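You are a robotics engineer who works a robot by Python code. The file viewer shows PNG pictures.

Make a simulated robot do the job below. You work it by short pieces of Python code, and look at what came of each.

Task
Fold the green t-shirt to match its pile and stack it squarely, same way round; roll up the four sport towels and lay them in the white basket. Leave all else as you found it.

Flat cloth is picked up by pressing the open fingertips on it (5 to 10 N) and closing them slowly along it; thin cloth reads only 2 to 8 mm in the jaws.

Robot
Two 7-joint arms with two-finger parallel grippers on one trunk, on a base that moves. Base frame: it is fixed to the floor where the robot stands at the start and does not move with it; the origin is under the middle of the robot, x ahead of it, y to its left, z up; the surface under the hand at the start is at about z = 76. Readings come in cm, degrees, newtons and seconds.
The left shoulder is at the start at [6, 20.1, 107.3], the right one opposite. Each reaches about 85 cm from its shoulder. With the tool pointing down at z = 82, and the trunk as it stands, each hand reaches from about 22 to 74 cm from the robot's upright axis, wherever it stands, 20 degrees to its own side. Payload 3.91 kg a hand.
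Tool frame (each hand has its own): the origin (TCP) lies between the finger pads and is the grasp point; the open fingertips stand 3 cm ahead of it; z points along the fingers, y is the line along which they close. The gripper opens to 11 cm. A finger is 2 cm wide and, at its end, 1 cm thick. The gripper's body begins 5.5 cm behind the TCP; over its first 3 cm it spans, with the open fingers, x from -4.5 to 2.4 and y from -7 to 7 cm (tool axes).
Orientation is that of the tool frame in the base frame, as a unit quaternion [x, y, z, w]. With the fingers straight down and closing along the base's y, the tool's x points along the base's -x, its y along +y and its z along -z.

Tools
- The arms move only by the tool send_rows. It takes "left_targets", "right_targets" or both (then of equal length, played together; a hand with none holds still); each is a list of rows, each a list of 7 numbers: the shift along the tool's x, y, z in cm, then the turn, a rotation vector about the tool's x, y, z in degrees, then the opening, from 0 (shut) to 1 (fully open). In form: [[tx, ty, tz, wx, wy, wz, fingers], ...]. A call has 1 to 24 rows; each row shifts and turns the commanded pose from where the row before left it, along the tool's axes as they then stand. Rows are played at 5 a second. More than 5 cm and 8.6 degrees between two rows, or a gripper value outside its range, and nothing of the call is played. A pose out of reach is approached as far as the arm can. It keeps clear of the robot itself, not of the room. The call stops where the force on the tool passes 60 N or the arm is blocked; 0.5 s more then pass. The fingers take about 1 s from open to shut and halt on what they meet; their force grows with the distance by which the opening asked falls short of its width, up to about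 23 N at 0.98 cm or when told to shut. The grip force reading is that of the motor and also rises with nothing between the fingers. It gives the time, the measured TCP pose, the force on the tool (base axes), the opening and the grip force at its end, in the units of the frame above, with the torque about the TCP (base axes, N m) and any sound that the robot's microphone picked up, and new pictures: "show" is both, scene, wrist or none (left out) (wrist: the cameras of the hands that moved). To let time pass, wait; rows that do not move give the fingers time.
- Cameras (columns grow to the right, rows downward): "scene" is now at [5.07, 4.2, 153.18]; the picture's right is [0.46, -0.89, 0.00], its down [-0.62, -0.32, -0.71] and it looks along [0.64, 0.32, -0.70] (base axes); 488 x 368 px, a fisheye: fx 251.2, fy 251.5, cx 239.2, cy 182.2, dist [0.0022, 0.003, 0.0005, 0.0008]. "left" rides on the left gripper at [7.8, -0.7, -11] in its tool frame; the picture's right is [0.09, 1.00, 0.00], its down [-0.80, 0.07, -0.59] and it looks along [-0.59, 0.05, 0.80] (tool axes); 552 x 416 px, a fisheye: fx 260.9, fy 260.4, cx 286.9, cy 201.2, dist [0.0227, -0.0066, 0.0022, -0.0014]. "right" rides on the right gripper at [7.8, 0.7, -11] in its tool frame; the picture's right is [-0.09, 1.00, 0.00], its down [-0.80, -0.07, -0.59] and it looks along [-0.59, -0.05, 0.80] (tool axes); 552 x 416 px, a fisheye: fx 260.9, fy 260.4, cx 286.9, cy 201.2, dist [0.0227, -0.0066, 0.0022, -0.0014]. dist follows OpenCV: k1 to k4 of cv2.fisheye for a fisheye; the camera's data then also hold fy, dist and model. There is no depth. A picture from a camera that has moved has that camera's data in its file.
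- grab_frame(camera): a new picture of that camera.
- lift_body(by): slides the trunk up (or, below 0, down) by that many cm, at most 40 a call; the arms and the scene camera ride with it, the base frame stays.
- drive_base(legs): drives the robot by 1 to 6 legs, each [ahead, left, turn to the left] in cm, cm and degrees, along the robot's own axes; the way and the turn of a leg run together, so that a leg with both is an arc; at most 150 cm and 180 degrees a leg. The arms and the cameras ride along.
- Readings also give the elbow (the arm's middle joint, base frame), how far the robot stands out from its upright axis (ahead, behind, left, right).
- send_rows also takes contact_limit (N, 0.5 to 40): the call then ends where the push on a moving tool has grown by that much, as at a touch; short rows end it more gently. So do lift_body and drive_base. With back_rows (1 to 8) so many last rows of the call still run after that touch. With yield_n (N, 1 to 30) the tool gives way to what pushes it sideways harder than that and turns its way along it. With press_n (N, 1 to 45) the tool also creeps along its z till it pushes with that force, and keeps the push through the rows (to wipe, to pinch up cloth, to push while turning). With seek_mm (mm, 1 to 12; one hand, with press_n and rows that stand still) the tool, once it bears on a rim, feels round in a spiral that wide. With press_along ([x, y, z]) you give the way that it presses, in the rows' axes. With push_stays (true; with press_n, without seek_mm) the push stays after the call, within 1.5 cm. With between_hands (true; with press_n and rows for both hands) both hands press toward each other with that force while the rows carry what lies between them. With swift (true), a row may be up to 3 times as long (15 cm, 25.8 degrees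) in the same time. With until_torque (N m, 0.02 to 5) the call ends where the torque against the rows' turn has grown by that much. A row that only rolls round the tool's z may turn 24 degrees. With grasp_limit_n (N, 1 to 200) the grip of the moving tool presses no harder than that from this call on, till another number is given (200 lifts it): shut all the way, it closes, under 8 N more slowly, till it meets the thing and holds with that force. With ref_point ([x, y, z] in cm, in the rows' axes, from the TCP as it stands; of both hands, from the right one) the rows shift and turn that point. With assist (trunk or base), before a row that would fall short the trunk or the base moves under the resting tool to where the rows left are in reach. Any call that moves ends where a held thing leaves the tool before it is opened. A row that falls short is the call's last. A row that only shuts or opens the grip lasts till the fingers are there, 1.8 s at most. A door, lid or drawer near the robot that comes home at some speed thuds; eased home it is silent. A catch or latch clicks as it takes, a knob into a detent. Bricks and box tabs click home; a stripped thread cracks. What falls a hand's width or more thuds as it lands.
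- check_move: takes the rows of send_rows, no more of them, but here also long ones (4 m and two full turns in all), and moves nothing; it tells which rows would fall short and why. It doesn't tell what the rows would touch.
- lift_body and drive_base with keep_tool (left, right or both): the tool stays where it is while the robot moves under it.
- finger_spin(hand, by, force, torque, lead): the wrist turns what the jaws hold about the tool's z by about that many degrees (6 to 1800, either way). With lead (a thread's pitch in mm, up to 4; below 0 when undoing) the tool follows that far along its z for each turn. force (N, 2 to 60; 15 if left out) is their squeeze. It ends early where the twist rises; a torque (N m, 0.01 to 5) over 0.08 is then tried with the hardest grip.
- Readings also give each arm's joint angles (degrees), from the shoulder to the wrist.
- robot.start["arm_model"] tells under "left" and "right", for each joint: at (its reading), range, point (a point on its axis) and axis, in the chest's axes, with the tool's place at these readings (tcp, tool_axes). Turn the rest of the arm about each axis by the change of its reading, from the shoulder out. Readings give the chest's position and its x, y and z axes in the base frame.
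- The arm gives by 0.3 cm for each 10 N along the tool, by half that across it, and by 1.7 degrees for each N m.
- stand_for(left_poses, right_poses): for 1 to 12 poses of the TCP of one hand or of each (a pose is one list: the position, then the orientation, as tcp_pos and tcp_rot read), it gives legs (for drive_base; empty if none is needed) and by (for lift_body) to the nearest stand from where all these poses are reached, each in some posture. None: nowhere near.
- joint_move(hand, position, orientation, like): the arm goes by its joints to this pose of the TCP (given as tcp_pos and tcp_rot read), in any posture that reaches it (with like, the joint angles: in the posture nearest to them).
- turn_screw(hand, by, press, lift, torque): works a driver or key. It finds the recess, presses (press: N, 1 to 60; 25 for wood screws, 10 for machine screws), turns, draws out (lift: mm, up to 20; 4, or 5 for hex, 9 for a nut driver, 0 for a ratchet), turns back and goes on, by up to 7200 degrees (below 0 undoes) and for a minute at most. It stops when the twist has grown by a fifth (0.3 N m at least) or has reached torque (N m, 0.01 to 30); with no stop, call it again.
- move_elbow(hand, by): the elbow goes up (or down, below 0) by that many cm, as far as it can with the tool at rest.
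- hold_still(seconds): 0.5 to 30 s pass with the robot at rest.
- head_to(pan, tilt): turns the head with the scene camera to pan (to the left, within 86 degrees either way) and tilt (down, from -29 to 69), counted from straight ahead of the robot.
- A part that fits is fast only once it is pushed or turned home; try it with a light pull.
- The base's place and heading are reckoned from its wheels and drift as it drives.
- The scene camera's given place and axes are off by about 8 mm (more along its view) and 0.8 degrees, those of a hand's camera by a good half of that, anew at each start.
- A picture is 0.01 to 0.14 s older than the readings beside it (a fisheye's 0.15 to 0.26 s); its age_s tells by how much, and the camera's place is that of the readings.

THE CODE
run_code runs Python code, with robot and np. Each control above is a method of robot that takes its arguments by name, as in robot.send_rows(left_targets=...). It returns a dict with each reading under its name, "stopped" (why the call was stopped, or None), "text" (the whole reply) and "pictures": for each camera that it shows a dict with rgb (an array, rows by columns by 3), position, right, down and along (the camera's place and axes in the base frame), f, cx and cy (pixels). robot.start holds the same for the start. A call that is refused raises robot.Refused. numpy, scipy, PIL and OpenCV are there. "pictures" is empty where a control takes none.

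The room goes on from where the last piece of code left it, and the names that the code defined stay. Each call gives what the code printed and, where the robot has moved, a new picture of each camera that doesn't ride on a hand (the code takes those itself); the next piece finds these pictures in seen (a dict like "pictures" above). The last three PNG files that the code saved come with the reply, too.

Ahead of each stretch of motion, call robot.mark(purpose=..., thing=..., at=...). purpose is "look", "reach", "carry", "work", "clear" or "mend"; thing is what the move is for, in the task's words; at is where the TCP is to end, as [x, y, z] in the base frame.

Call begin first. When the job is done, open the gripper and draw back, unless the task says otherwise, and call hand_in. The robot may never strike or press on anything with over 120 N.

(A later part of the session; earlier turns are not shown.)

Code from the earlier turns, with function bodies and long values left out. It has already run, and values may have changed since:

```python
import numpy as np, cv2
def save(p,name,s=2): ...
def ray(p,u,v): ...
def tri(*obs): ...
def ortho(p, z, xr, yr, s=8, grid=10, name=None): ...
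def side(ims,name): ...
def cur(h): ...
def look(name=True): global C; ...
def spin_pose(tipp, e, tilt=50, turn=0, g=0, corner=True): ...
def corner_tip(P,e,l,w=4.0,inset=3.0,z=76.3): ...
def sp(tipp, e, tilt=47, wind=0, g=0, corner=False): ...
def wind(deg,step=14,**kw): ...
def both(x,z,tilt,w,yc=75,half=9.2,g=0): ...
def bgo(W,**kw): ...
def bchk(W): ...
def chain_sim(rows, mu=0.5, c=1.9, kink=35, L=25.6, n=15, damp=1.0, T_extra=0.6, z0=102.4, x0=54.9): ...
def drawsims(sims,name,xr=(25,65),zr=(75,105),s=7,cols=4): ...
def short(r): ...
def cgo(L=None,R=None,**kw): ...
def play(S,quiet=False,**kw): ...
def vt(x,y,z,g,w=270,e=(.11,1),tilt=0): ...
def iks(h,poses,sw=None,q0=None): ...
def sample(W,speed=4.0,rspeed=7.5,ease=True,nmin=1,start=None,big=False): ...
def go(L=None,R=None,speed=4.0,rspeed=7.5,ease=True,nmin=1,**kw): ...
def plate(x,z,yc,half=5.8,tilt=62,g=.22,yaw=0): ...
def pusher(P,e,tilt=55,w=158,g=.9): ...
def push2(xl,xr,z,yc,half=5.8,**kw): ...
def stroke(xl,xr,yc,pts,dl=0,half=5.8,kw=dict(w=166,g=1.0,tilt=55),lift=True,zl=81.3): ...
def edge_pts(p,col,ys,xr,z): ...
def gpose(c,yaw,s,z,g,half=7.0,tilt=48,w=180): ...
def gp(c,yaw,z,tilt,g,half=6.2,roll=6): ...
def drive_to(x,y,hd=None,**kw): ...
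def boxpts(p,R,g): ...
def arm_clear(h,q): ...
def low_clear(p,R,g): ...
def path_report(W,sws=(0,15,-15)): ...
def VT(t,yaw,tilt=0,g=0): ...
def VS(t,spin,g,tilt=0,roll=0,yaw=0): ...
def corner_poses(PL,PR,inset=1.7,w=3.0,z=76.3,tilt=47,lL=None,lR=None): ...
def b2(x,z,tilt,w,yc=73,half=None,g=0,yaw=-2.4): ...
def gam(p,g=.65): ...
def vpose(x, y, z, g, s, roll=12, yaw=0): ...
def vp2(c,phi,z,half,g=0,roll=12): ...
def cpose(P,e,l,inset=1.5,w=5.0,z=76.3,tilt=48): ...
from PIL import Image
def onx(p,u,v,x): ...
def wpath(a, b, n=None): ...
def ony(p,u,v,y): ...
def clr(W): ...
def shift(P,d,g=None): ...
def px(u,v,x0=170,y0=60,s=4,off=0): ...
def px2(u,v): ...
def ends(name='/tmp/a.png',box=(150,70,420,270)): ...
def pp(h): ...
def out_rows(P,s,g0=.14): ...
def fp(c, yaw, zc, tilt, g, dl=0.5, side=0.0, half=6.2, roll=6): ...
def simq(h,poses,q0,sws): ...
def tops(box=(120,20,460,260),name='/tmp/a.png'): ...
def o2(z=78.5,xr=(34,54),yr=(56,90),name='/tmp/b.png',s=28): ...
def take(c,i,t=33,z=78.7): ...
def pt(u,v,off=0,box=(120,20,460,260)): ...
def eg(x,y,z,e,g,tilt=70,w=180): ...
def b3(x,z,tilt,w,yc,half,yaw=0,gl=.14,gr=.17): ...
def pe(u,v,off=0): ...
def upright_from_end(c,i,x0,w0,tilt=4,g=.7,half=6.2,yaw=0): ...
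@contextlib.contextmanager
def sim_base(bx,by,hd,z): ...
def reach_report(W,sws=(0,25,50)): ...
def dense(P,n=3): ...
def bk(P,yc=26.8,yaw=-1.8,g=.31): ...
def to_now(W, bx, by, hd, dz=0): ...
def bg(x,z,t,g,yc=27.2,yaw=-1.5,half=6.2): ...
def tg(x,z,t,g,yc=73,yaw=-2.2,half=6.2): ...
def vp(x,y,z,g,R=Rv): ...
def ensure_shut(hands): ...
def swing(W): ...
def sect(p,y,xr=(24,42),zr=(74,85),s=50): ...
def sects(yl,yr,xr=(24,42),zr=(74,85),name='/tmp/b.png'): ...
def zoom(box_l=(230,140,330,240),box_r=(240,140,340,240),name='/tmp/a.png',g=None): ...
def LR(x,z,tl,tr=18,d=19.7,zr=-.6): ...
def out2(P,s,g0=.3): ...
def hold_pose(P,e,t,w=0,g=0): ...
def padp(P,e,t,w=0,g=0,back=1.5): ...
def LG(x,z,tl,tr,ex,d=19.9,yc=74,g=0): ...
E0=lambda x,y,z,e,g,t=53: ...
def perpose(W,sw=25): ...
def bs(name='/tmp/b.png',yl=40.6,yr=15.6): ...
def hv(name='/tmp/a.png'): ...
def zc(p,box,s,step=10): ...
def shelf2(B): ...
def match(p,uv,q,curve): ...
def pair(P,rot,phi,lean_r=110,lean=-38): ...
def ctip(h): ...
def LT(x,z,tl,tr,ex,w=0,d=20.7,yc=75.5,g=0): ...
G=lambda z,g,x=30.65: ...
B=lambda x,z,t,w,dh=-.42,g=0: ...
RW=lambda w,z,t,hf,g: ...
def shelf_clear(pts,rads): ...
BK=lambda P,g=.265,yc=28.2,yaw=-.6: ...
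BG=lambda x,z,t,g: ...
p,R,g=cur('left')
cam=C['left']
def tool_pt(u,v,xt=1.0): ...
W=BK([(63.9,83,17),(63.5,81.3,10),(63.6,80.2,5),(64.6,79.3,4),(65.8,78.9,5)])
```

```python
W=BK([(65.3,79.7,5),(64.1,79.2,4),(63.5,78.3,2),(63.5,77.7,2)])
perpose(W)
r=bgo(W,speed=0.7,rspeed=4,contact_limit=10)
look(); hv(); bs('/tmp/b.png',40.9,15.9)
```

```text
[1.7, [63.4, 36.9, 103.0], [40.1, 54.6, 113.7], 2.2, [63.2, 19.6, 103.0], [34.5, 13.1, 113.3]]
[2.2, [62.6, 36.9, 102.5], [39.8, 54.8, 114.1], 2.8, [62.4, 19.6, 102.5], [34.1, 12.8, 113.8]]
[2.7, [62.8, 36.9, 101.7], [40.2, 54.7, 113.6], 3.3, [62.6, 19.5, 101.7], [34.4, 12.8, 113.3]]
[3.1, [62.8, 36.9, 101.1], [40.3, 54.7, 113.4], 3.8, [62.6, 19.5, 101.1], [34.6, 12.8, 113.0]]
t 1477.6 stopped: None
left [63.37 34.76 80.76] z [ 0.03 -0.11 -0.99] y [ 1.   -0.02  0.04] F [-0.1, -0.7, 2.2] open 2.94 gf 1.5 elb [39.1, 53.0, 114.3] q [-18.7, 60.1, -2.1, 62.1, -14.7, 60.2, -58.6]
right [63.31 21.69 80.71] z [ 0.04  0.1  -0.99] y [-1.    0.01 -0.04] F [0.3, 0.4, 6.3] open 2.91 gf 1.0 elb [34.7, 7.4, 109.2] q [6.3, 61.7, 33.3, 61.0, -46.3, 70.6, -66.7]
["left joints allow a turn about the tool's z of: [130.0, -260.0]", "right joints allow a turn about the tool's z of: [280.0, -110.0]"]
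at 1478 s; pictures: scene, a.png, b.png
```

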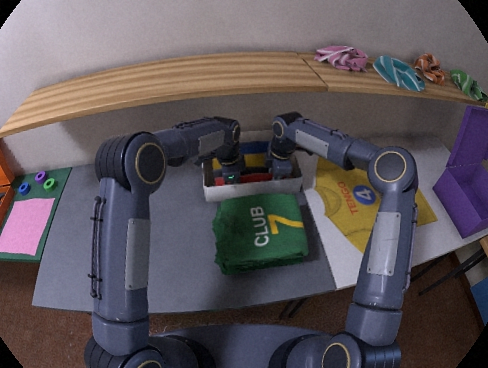

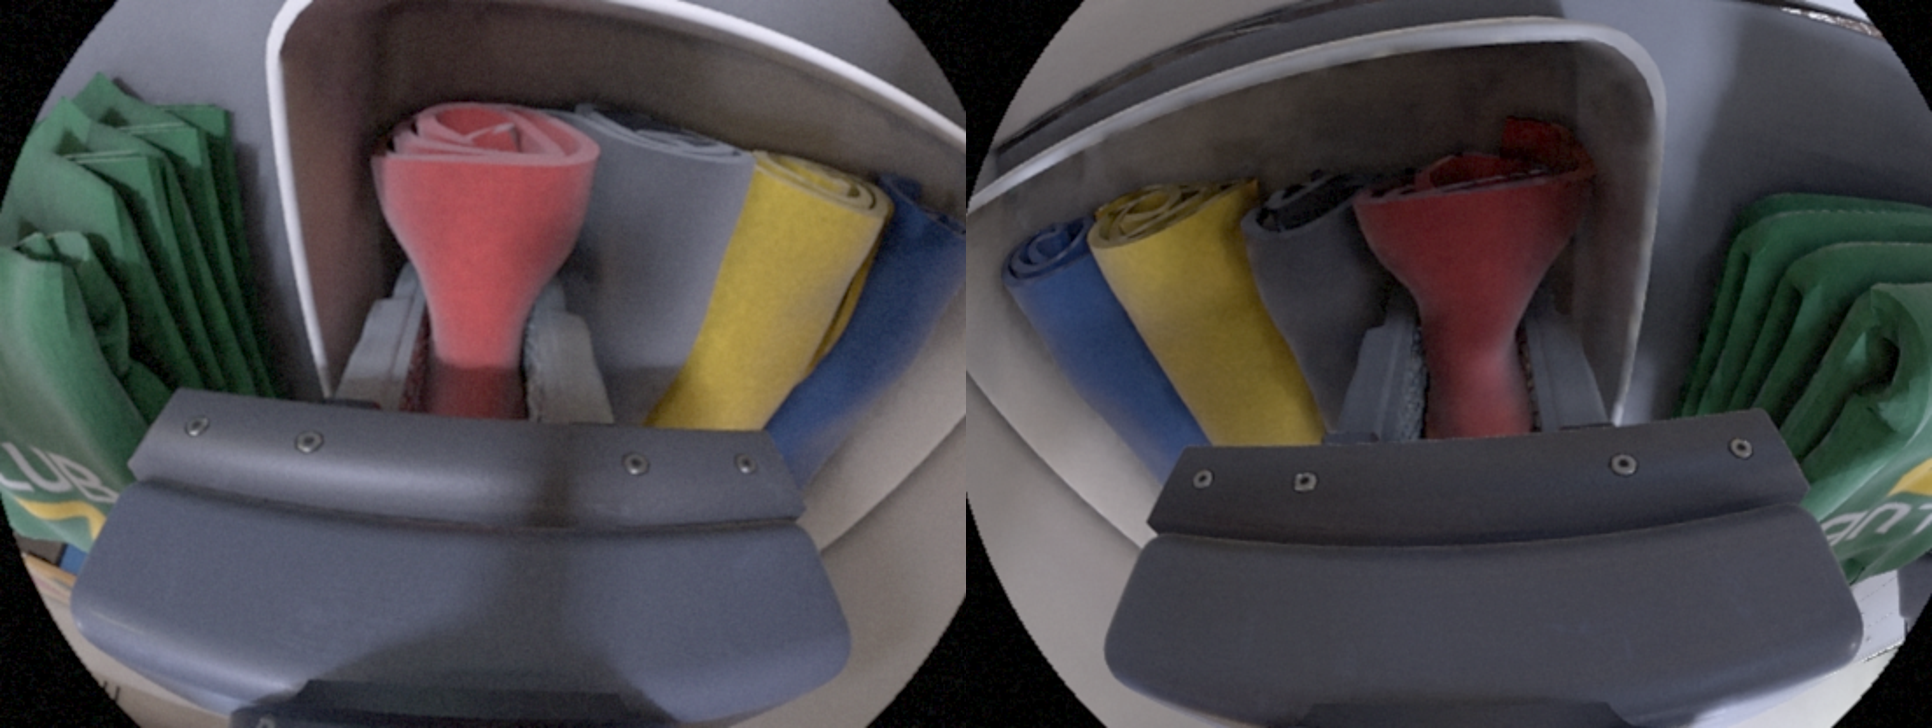

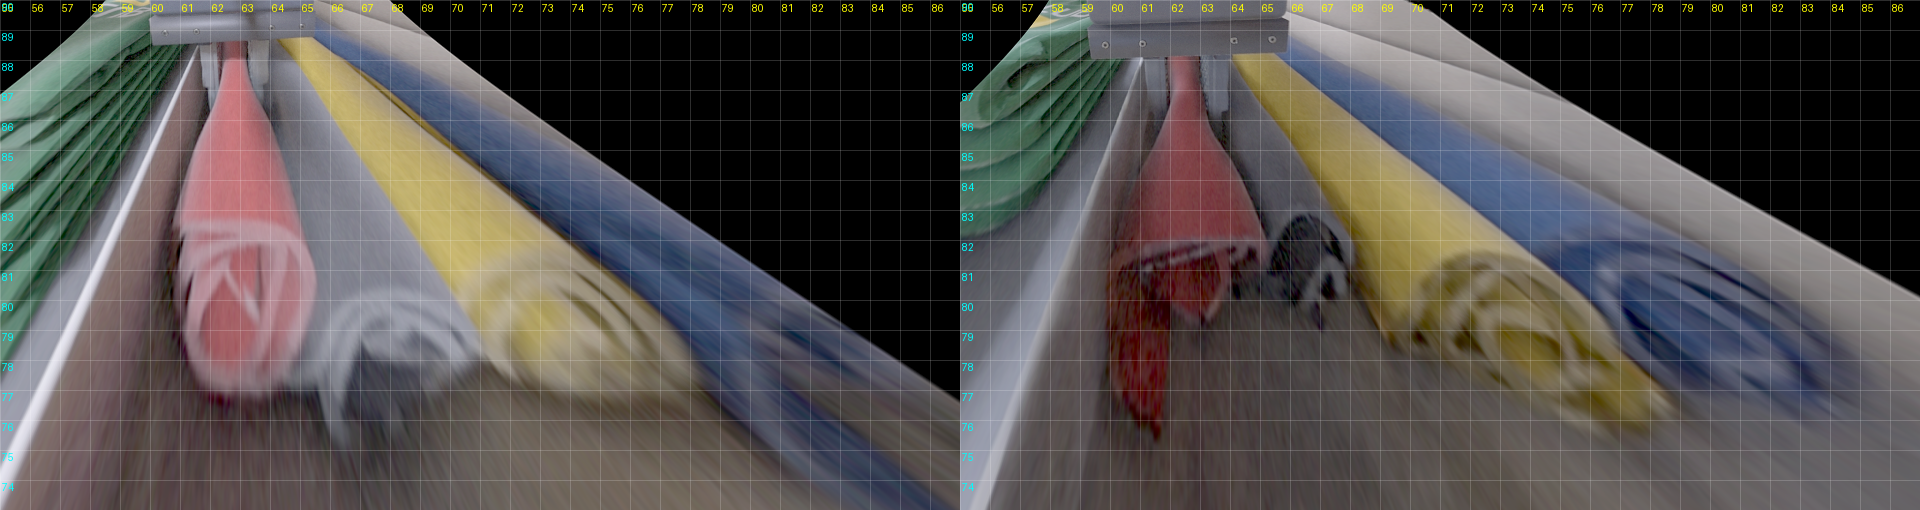

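```python
robot.mark(purpose='clear',thing='red sport towel',at=[63,28.2,87])
r=bgo([BG(63.9,78.0,2,.33),BG(64.35,78.5,3,.41),BG(64.9,79.6,5,.49)],speed=0.5,nmin=8)
W=[BG(65.0,81.2,11,.52),BG(65.0,83,18,.52),BG(64.8,85,26,.52)]
perpose(W)
r=bgo(W,speed=1.0)
look(); hv(); bs('/tmp/b.png',40.9,15.9)
side([ortho(gam(C['left']),80,(54,90),(6,48),22,2),ortho(gam(C['right']),80,(54,90),(6,48),22,2)],'/tmp/c.png')
```

```text
t 1479.6 stopped: None
left [64.81 34.71 82.39] z [ 0.08 -0.1  -0.99] y [ 1.   -0.01  0.08] F [0.1, 0.3, -0.6] open 5.34 gf 0.0 elb [38.8, 52.9, 114.7] q [-19.4, 59.5, -2.7, 60.2, -15.5, 60.4, -58.2]
right [64.65 21.67 82.37] z [ 0.08  0.11 -0.99] y [-1.    0.01 -0.08] F [0.5, -0.1, 0.8] open 5.28 gf 0.0 elb [34.6, 7.71, 109.6] q [5.6, 61.1, 33.6, 58.9, -46.2, 70.6, -67.7]
["left joints allow a turn about the tool's z of: [130.0, -260.0]", "right joints allow a turn about the tool's z of: [280.0, -110.0]"]
[1.7, [60.6, 36.9, 104.1], [38.6, 55.6, 116.0], 2.1, [60.5, 19.6, 104.1], [32.5, 12.2, 115.8]]
[2.1, [57.9, 36.9, 105.2], [37.1, 56.5, 117.9], 2.3, [57.7, 19.6, 105.2], [30.4, 11.4, 117.9]]
[3.4, [54.7, 37.0, 106.0], [35.4, 57.4, 119.7], 3.4, [54.5, 19.6, 106.0], [28.0, 10.7, 119.9]]
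t 1481.6 stopped: None
left [63.48 34.73 87.67] z [ 0.44 -0.11 -0.89] y [ 0.9  -0.01  0.44] F [0.9, 0.5, 0.1] open 5.76 gf 0.1 elb [32.2, 53.0, 121.5] q [-31.4, 46.6, -12.6, 81.6, -27.3, 36.5, -44.9]
right [63.37 21.65 87.68] z [ 0.44  0.1  -0.89] y [-0.9   0.01 -0.44] F [0.8, 0.6, 1.2] open 5.57 gf 0.1 elb [28.4, 5.2, 116.4] q [8.8, 45.1, 32.4, 82.8, -54.8, 45.2, -55.7]
["left joints allow a turn about the tool's z of: [150.0, -270.0]", "right joints allow a turn about the tool's z of: [300.0, -120.0]"]
at 1482 s; pictures: scene, a.png, b.png, c.png
```

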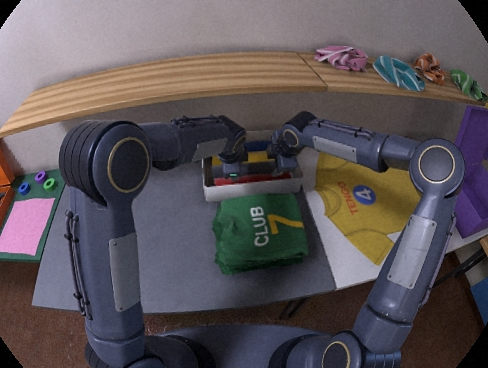

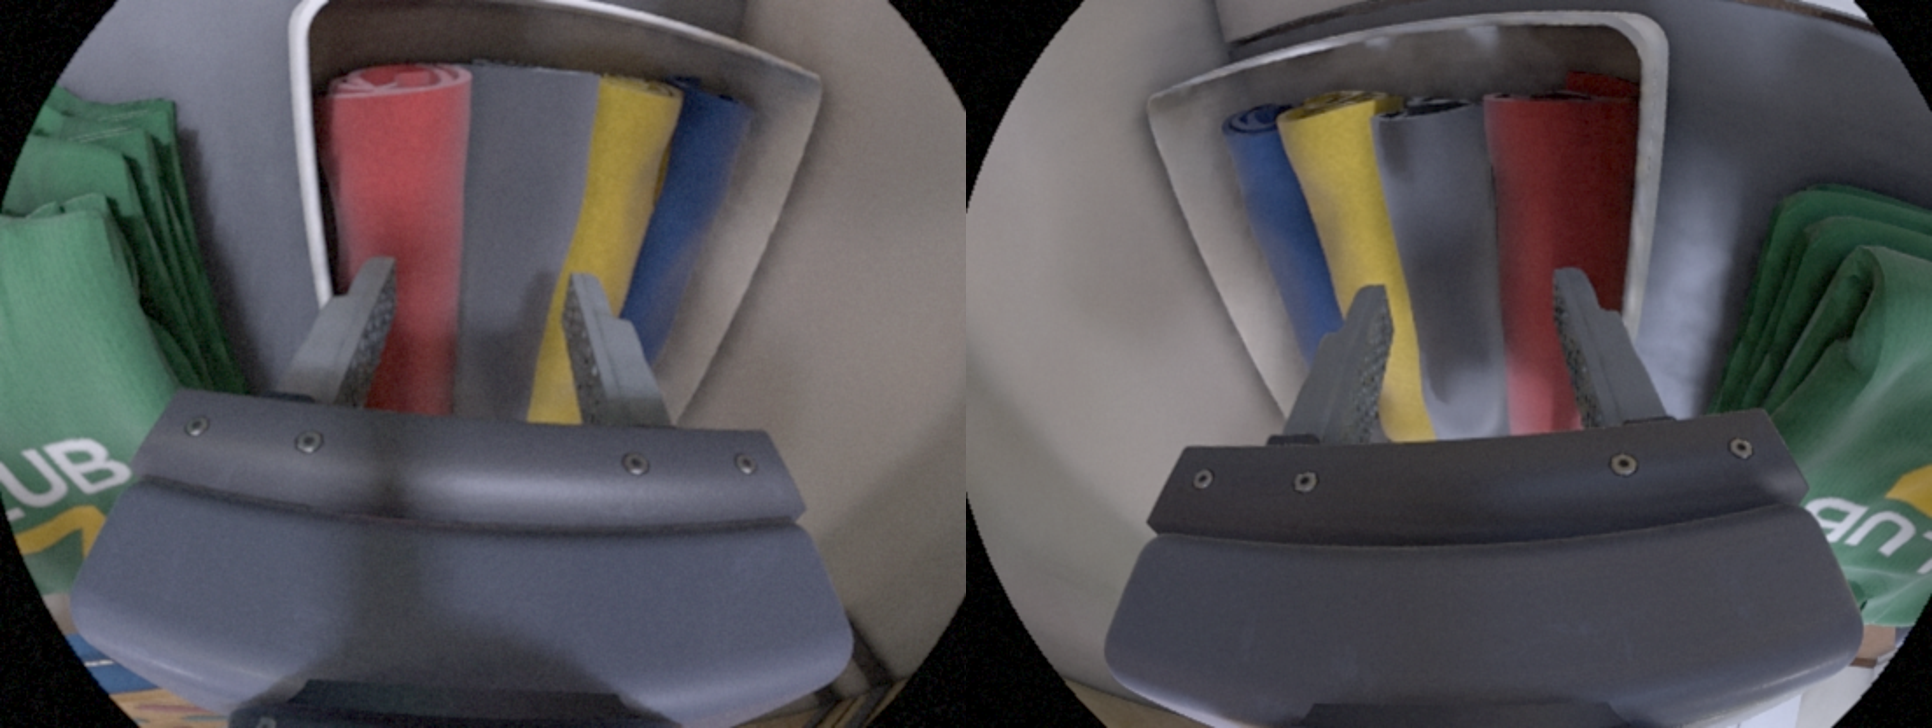

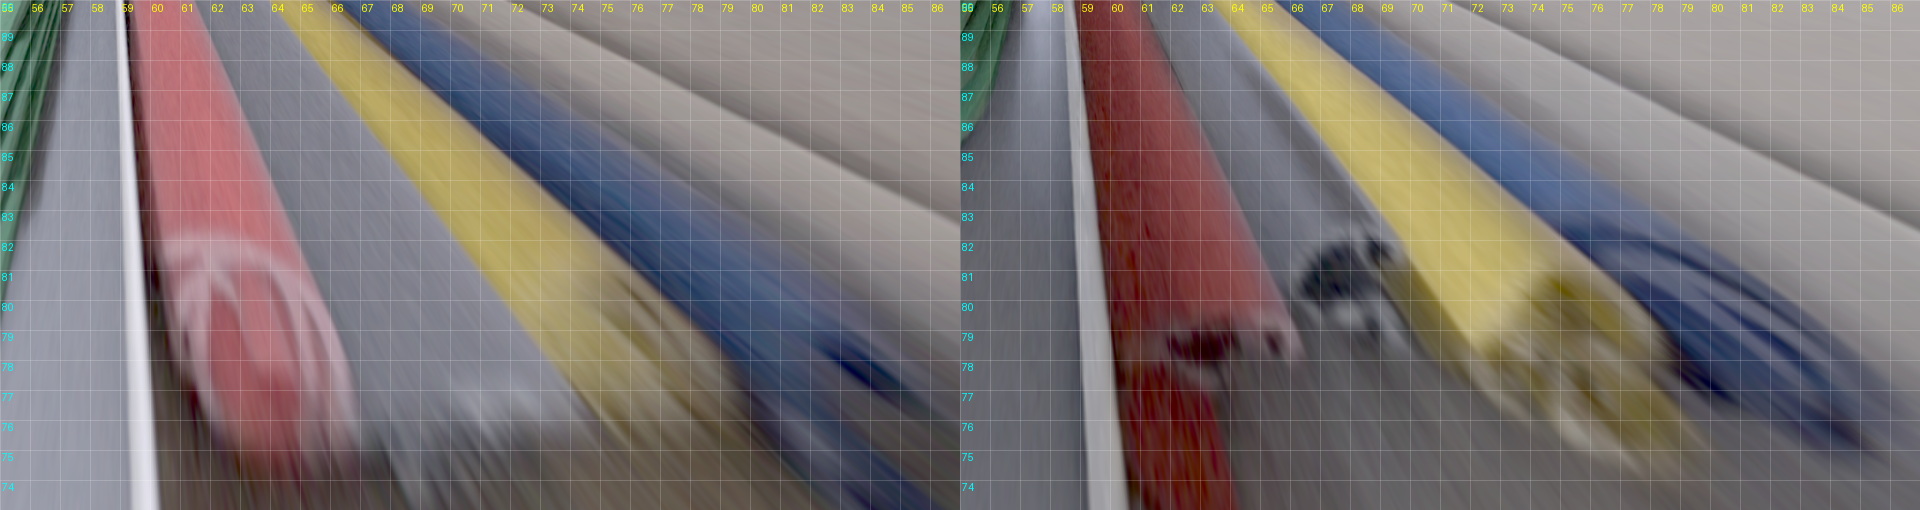

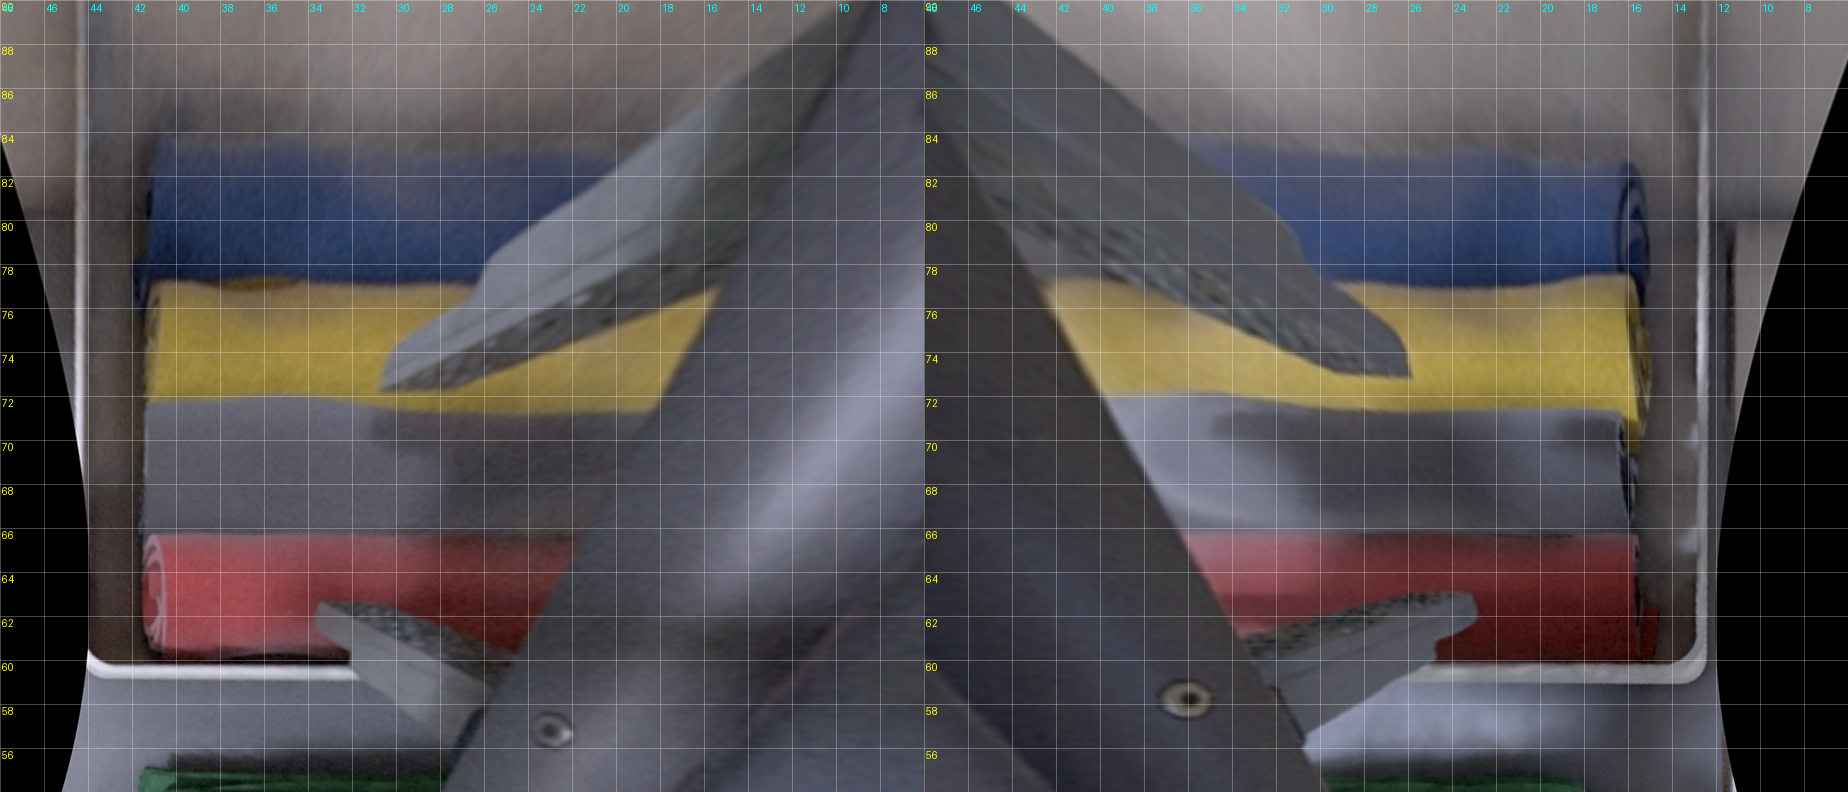

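```python
robot.mark(purpose='clear',thing='white basket',at=[40,45,108])
W=[BG(63,88.8,39,.55),BG(57.5,92.5,41,.6),bg(50,98,32,.75,28.2,-.6,8.5),gp((40,29),-4,104,14,1.0,17,6)]
print(bchk(W)['text']); perpose(W); print([[low_clear(*w[i]) for i in (0,1)] for w in W])
bgo(W,speed=3.2)
look(); save(C['scene'],'/tmp/a.png',4); hv('/tmp/b.png')
side([ortho(gam(C['left']),85,(26,60),(10,48),24,2),ortho(gam(C['right']),85,(26,60),(10,48),24,2)],'/tmp/c.png')
```

```text
every row is in reach
every row is in reach
[7.7, [48.4, 37.0, 107.0], [32.3, 58.9, 122.4], 7.6, [48.2, 19.7, 107.0], [23.3, 9.5, 122.8]]
[10.1, [42.3, 37.0, 110.1], [28.5, 60.8, 124.9], 10.0, [42.1, 19.7, 110.1], [17.2, 8.7, 125.4]]
[12.7, [37.7, 39.3, 117.8], [22.7, 65.1, 126.9], 12.6, [37.5, 17.4, 117.8], [9.1, 8.5, 127.0]]
[17.9, [35.7, 48.8, 126.7], [13.6, 70.8, 127.2], 19.9, [33.0, 10.0, 126.7], [1.8, 10.4, 127.4]]
[[(np.float64(5.5), np.float64(12.2), np.float64(63.4)), (np.float64(5.5), np.float64(12.2), np.float64(63.2))], [(np.float64(8.8), 99, np.float64(57.5)), (np.float64(8.8), 99, np.float64(57.3))], [(np.float64(15.9), 99, np.float64(51.7)), (np.float64(15.9), 99, np.float64(51.5))], [(99, 99, np.float64(46.2)), (np.float64(26.1), 99, np.float64(43.7))]]
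t 1484.6 stopped: None
left [ 40.38  46.24 106.97] z [ 0.23 -0.12 -0.97] y [ 0.97 -0.07  0.24] F [0.5, 0.1, 0.0] open 11.01 gf 0.0 elb [13.7, 71.0, 127.2] q [-60.4, 0.5, -24.4, 102.3, -20.9, 74.9, -48.3]
right [ 37.99  11.83 106.87] z [ 0.25  0.09 -0.96] y [-0.97  0.07 -0.25] F [1.1, 0.4, 1.1] open 10.75 gf 0.0 elb [1.5, 10.8, 127.5] q [26.8, -7.0, 32.9, 99.5, -10.6, 74.1, -88.9]
["left joints allow a turn about the tool's z of: [120.0, -220.0]", "right joints allow a turn about the tool's z of: [330.0, -80.0]"]
at 1485 s; pictures: scene, a.png, b.png, c.png
```

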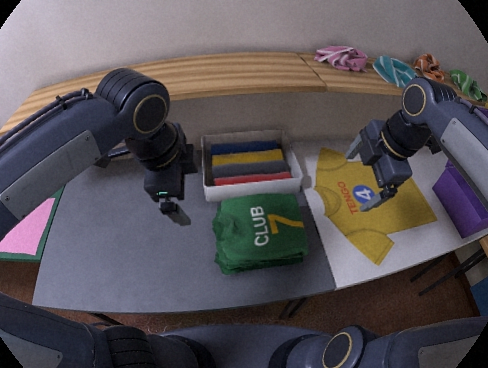

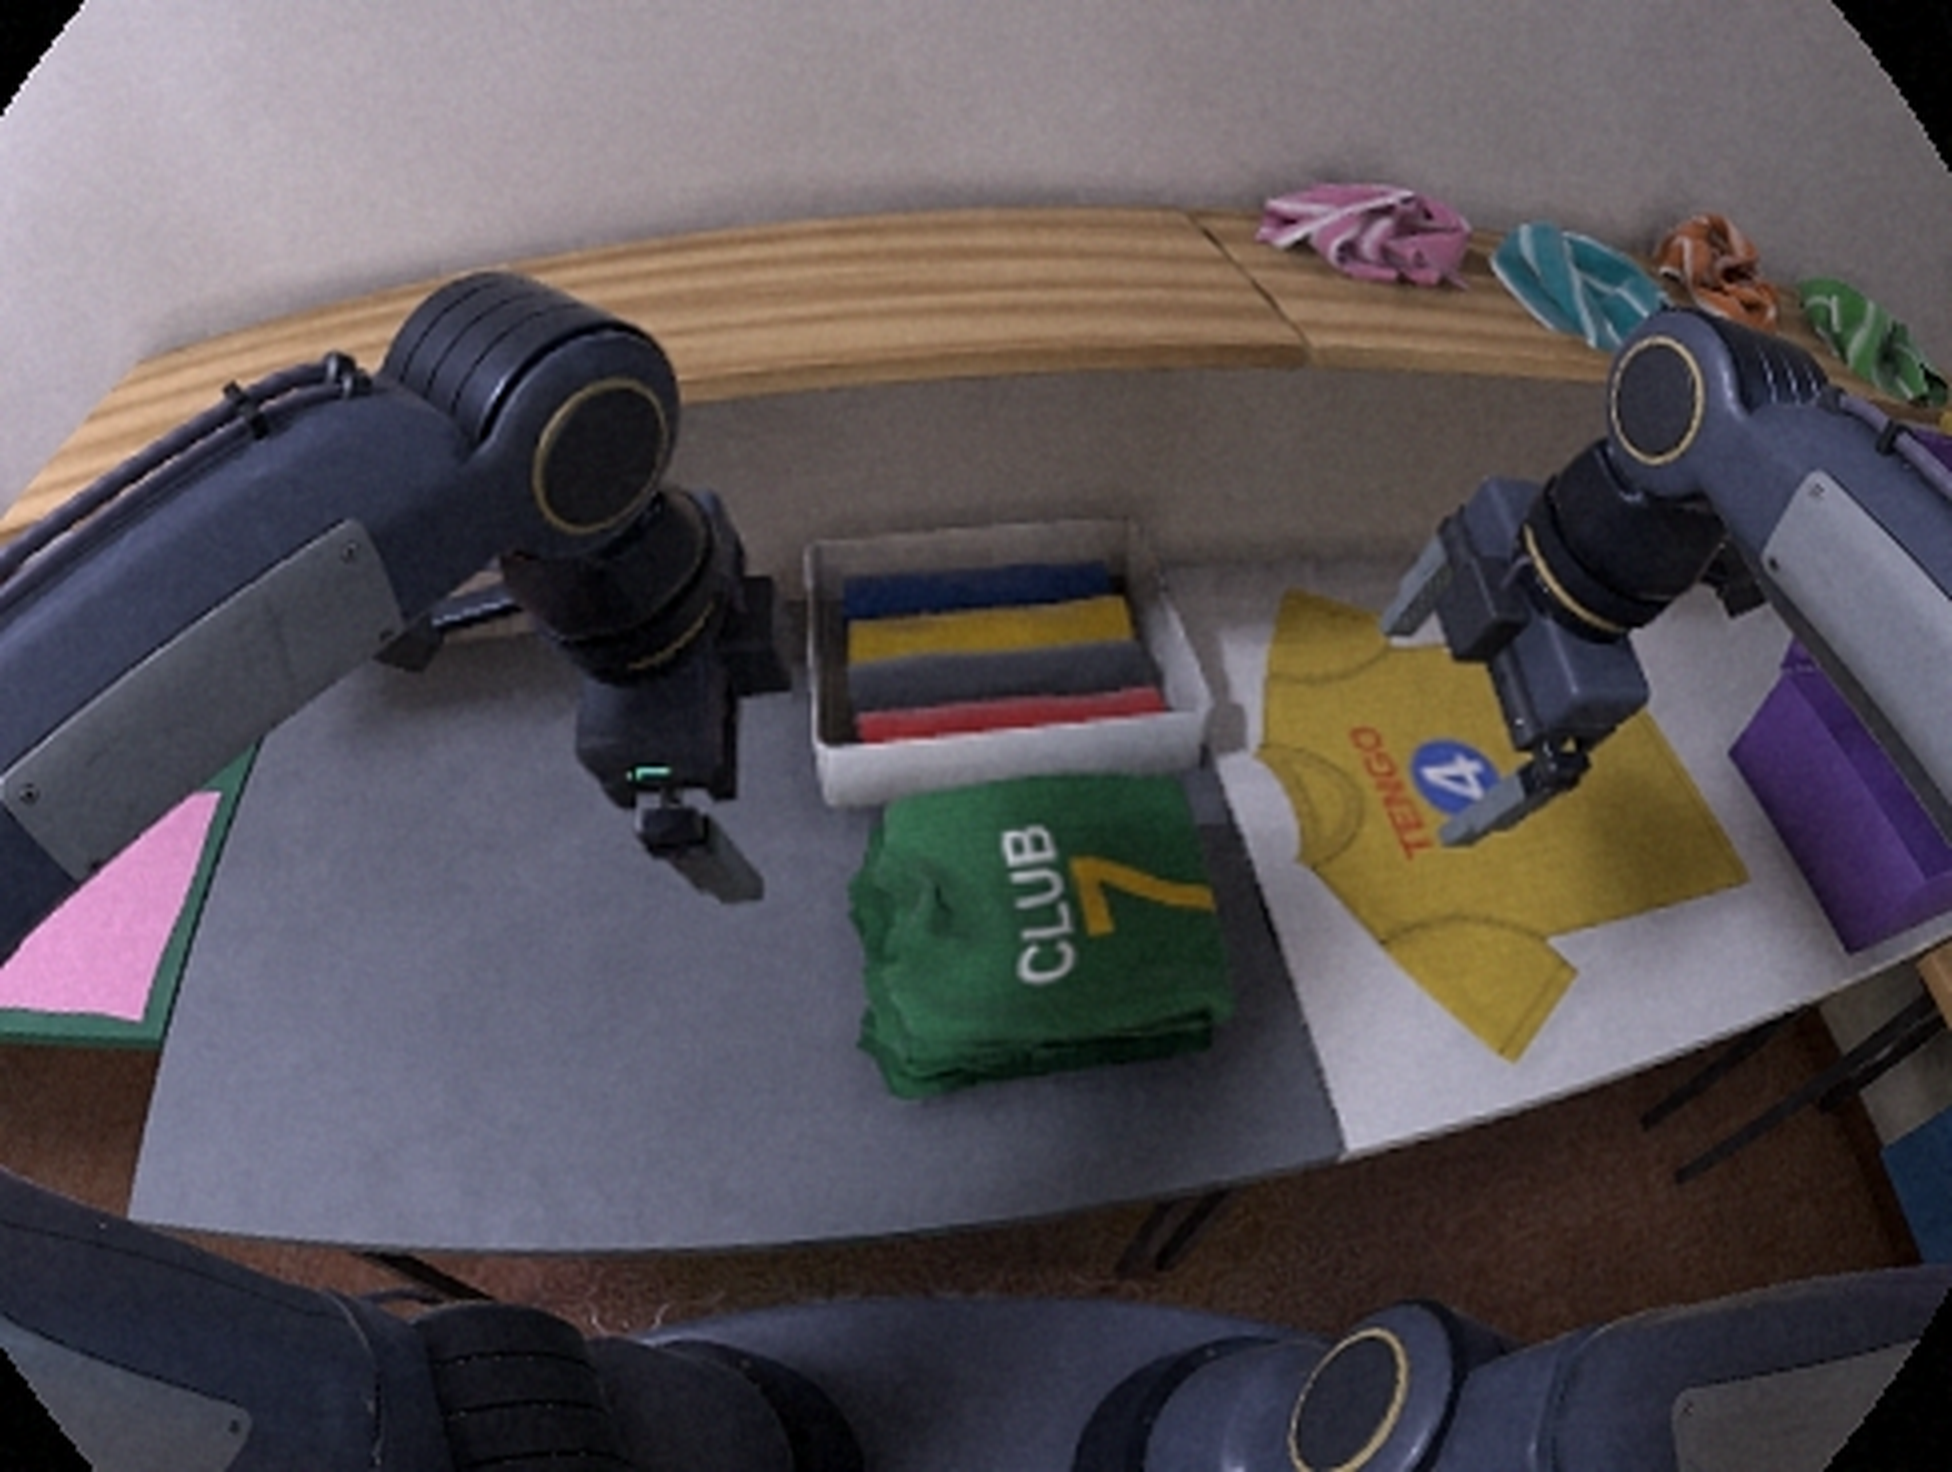

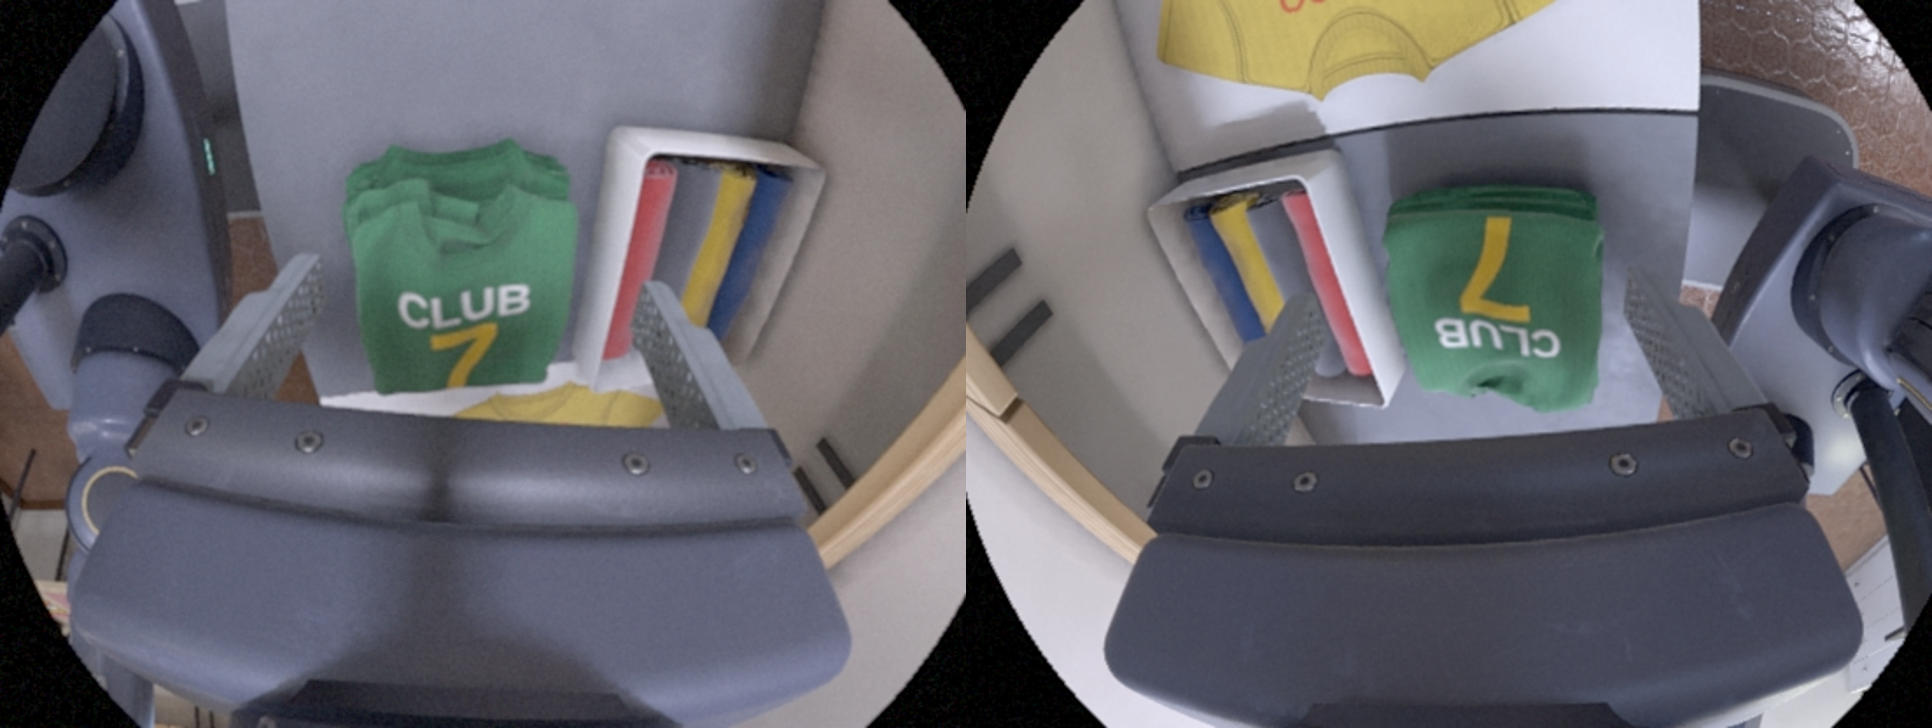

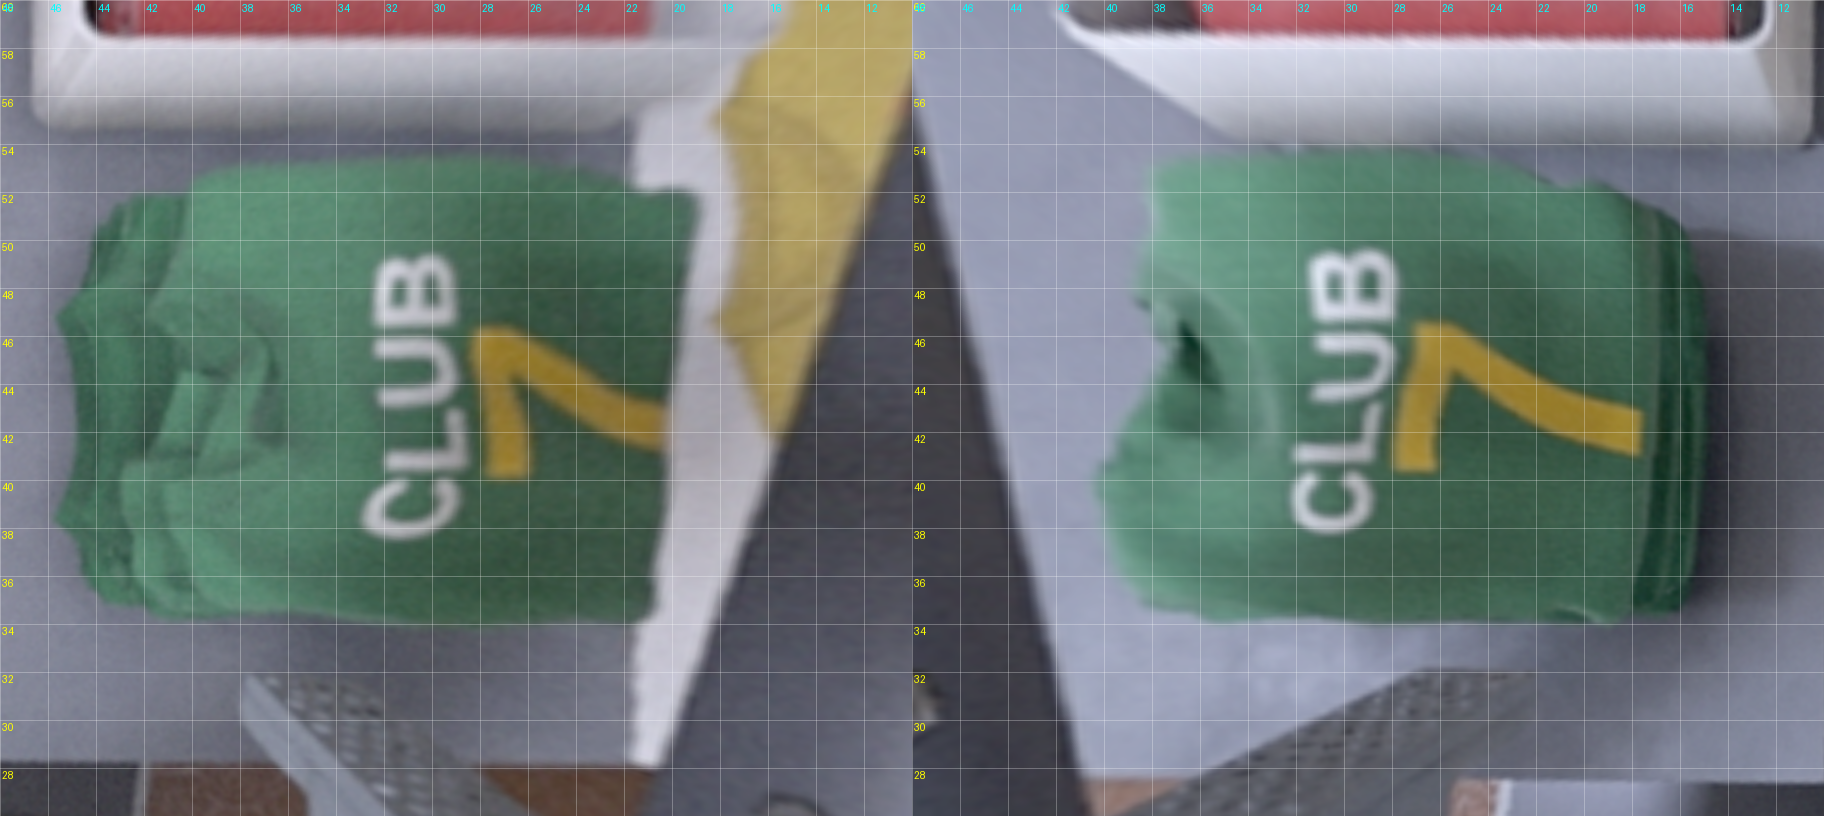

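```python
S0=robot.start['pictures']['scene']
S0=dict(S0); S0['position']=np.array(S0['position'])
try:
    side([ortho(S0,80,(20,90),(-50,105),6,10),ortho(C['scene'],80,(20,90),(-50,105),6,10)],'/tmp/b.png')
except Exception as e: print(e, S0.keys(), C['scene'].keys())
side([Image.fromarray(S0['rgb']).resize((976,736)),Image.fromarray(C['scene']['rgb']).resize((976,736))],'/tmp/a.png')
```

```text
at 1485 s; pictures: b.png, a.png
```

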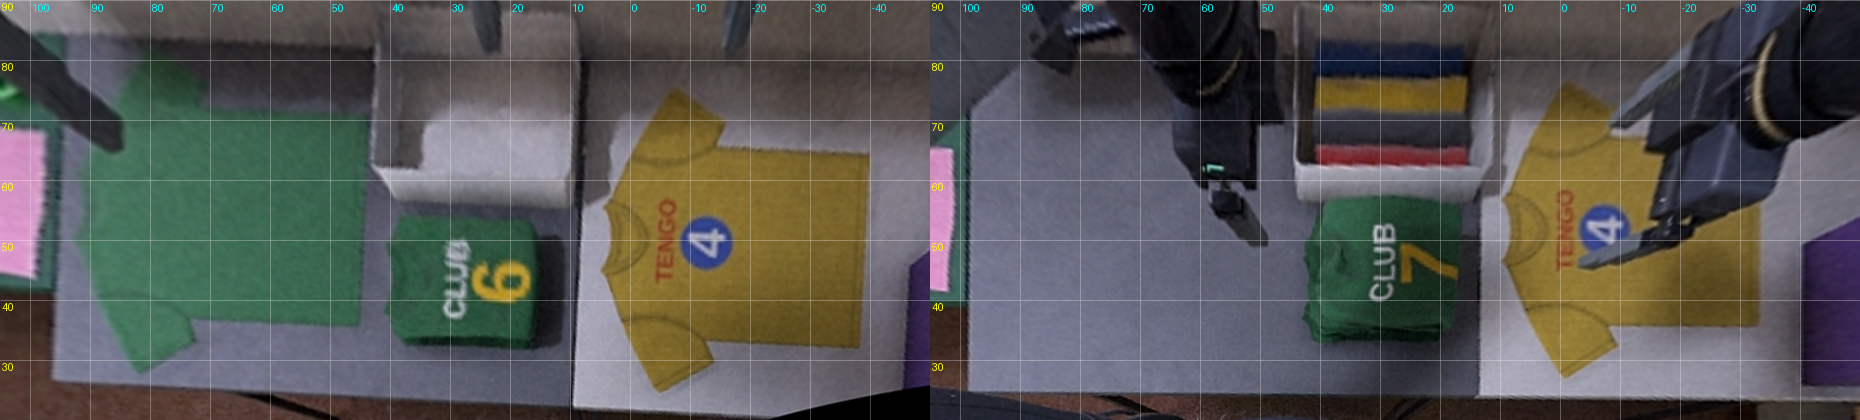

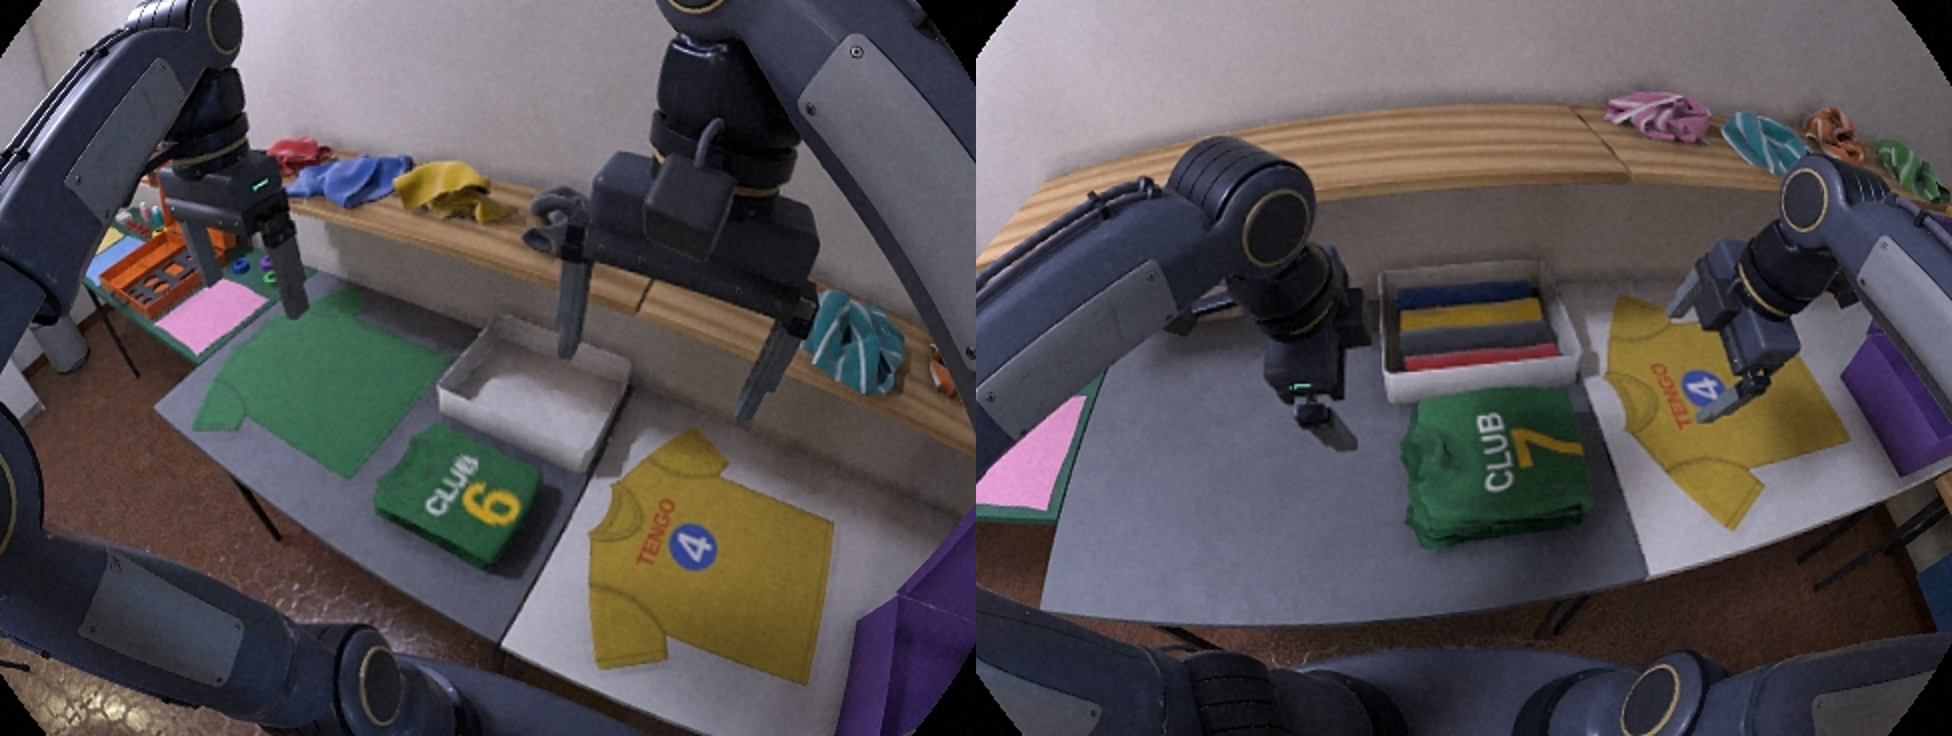

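Request:
hand_in()

```text
Handed in.
```

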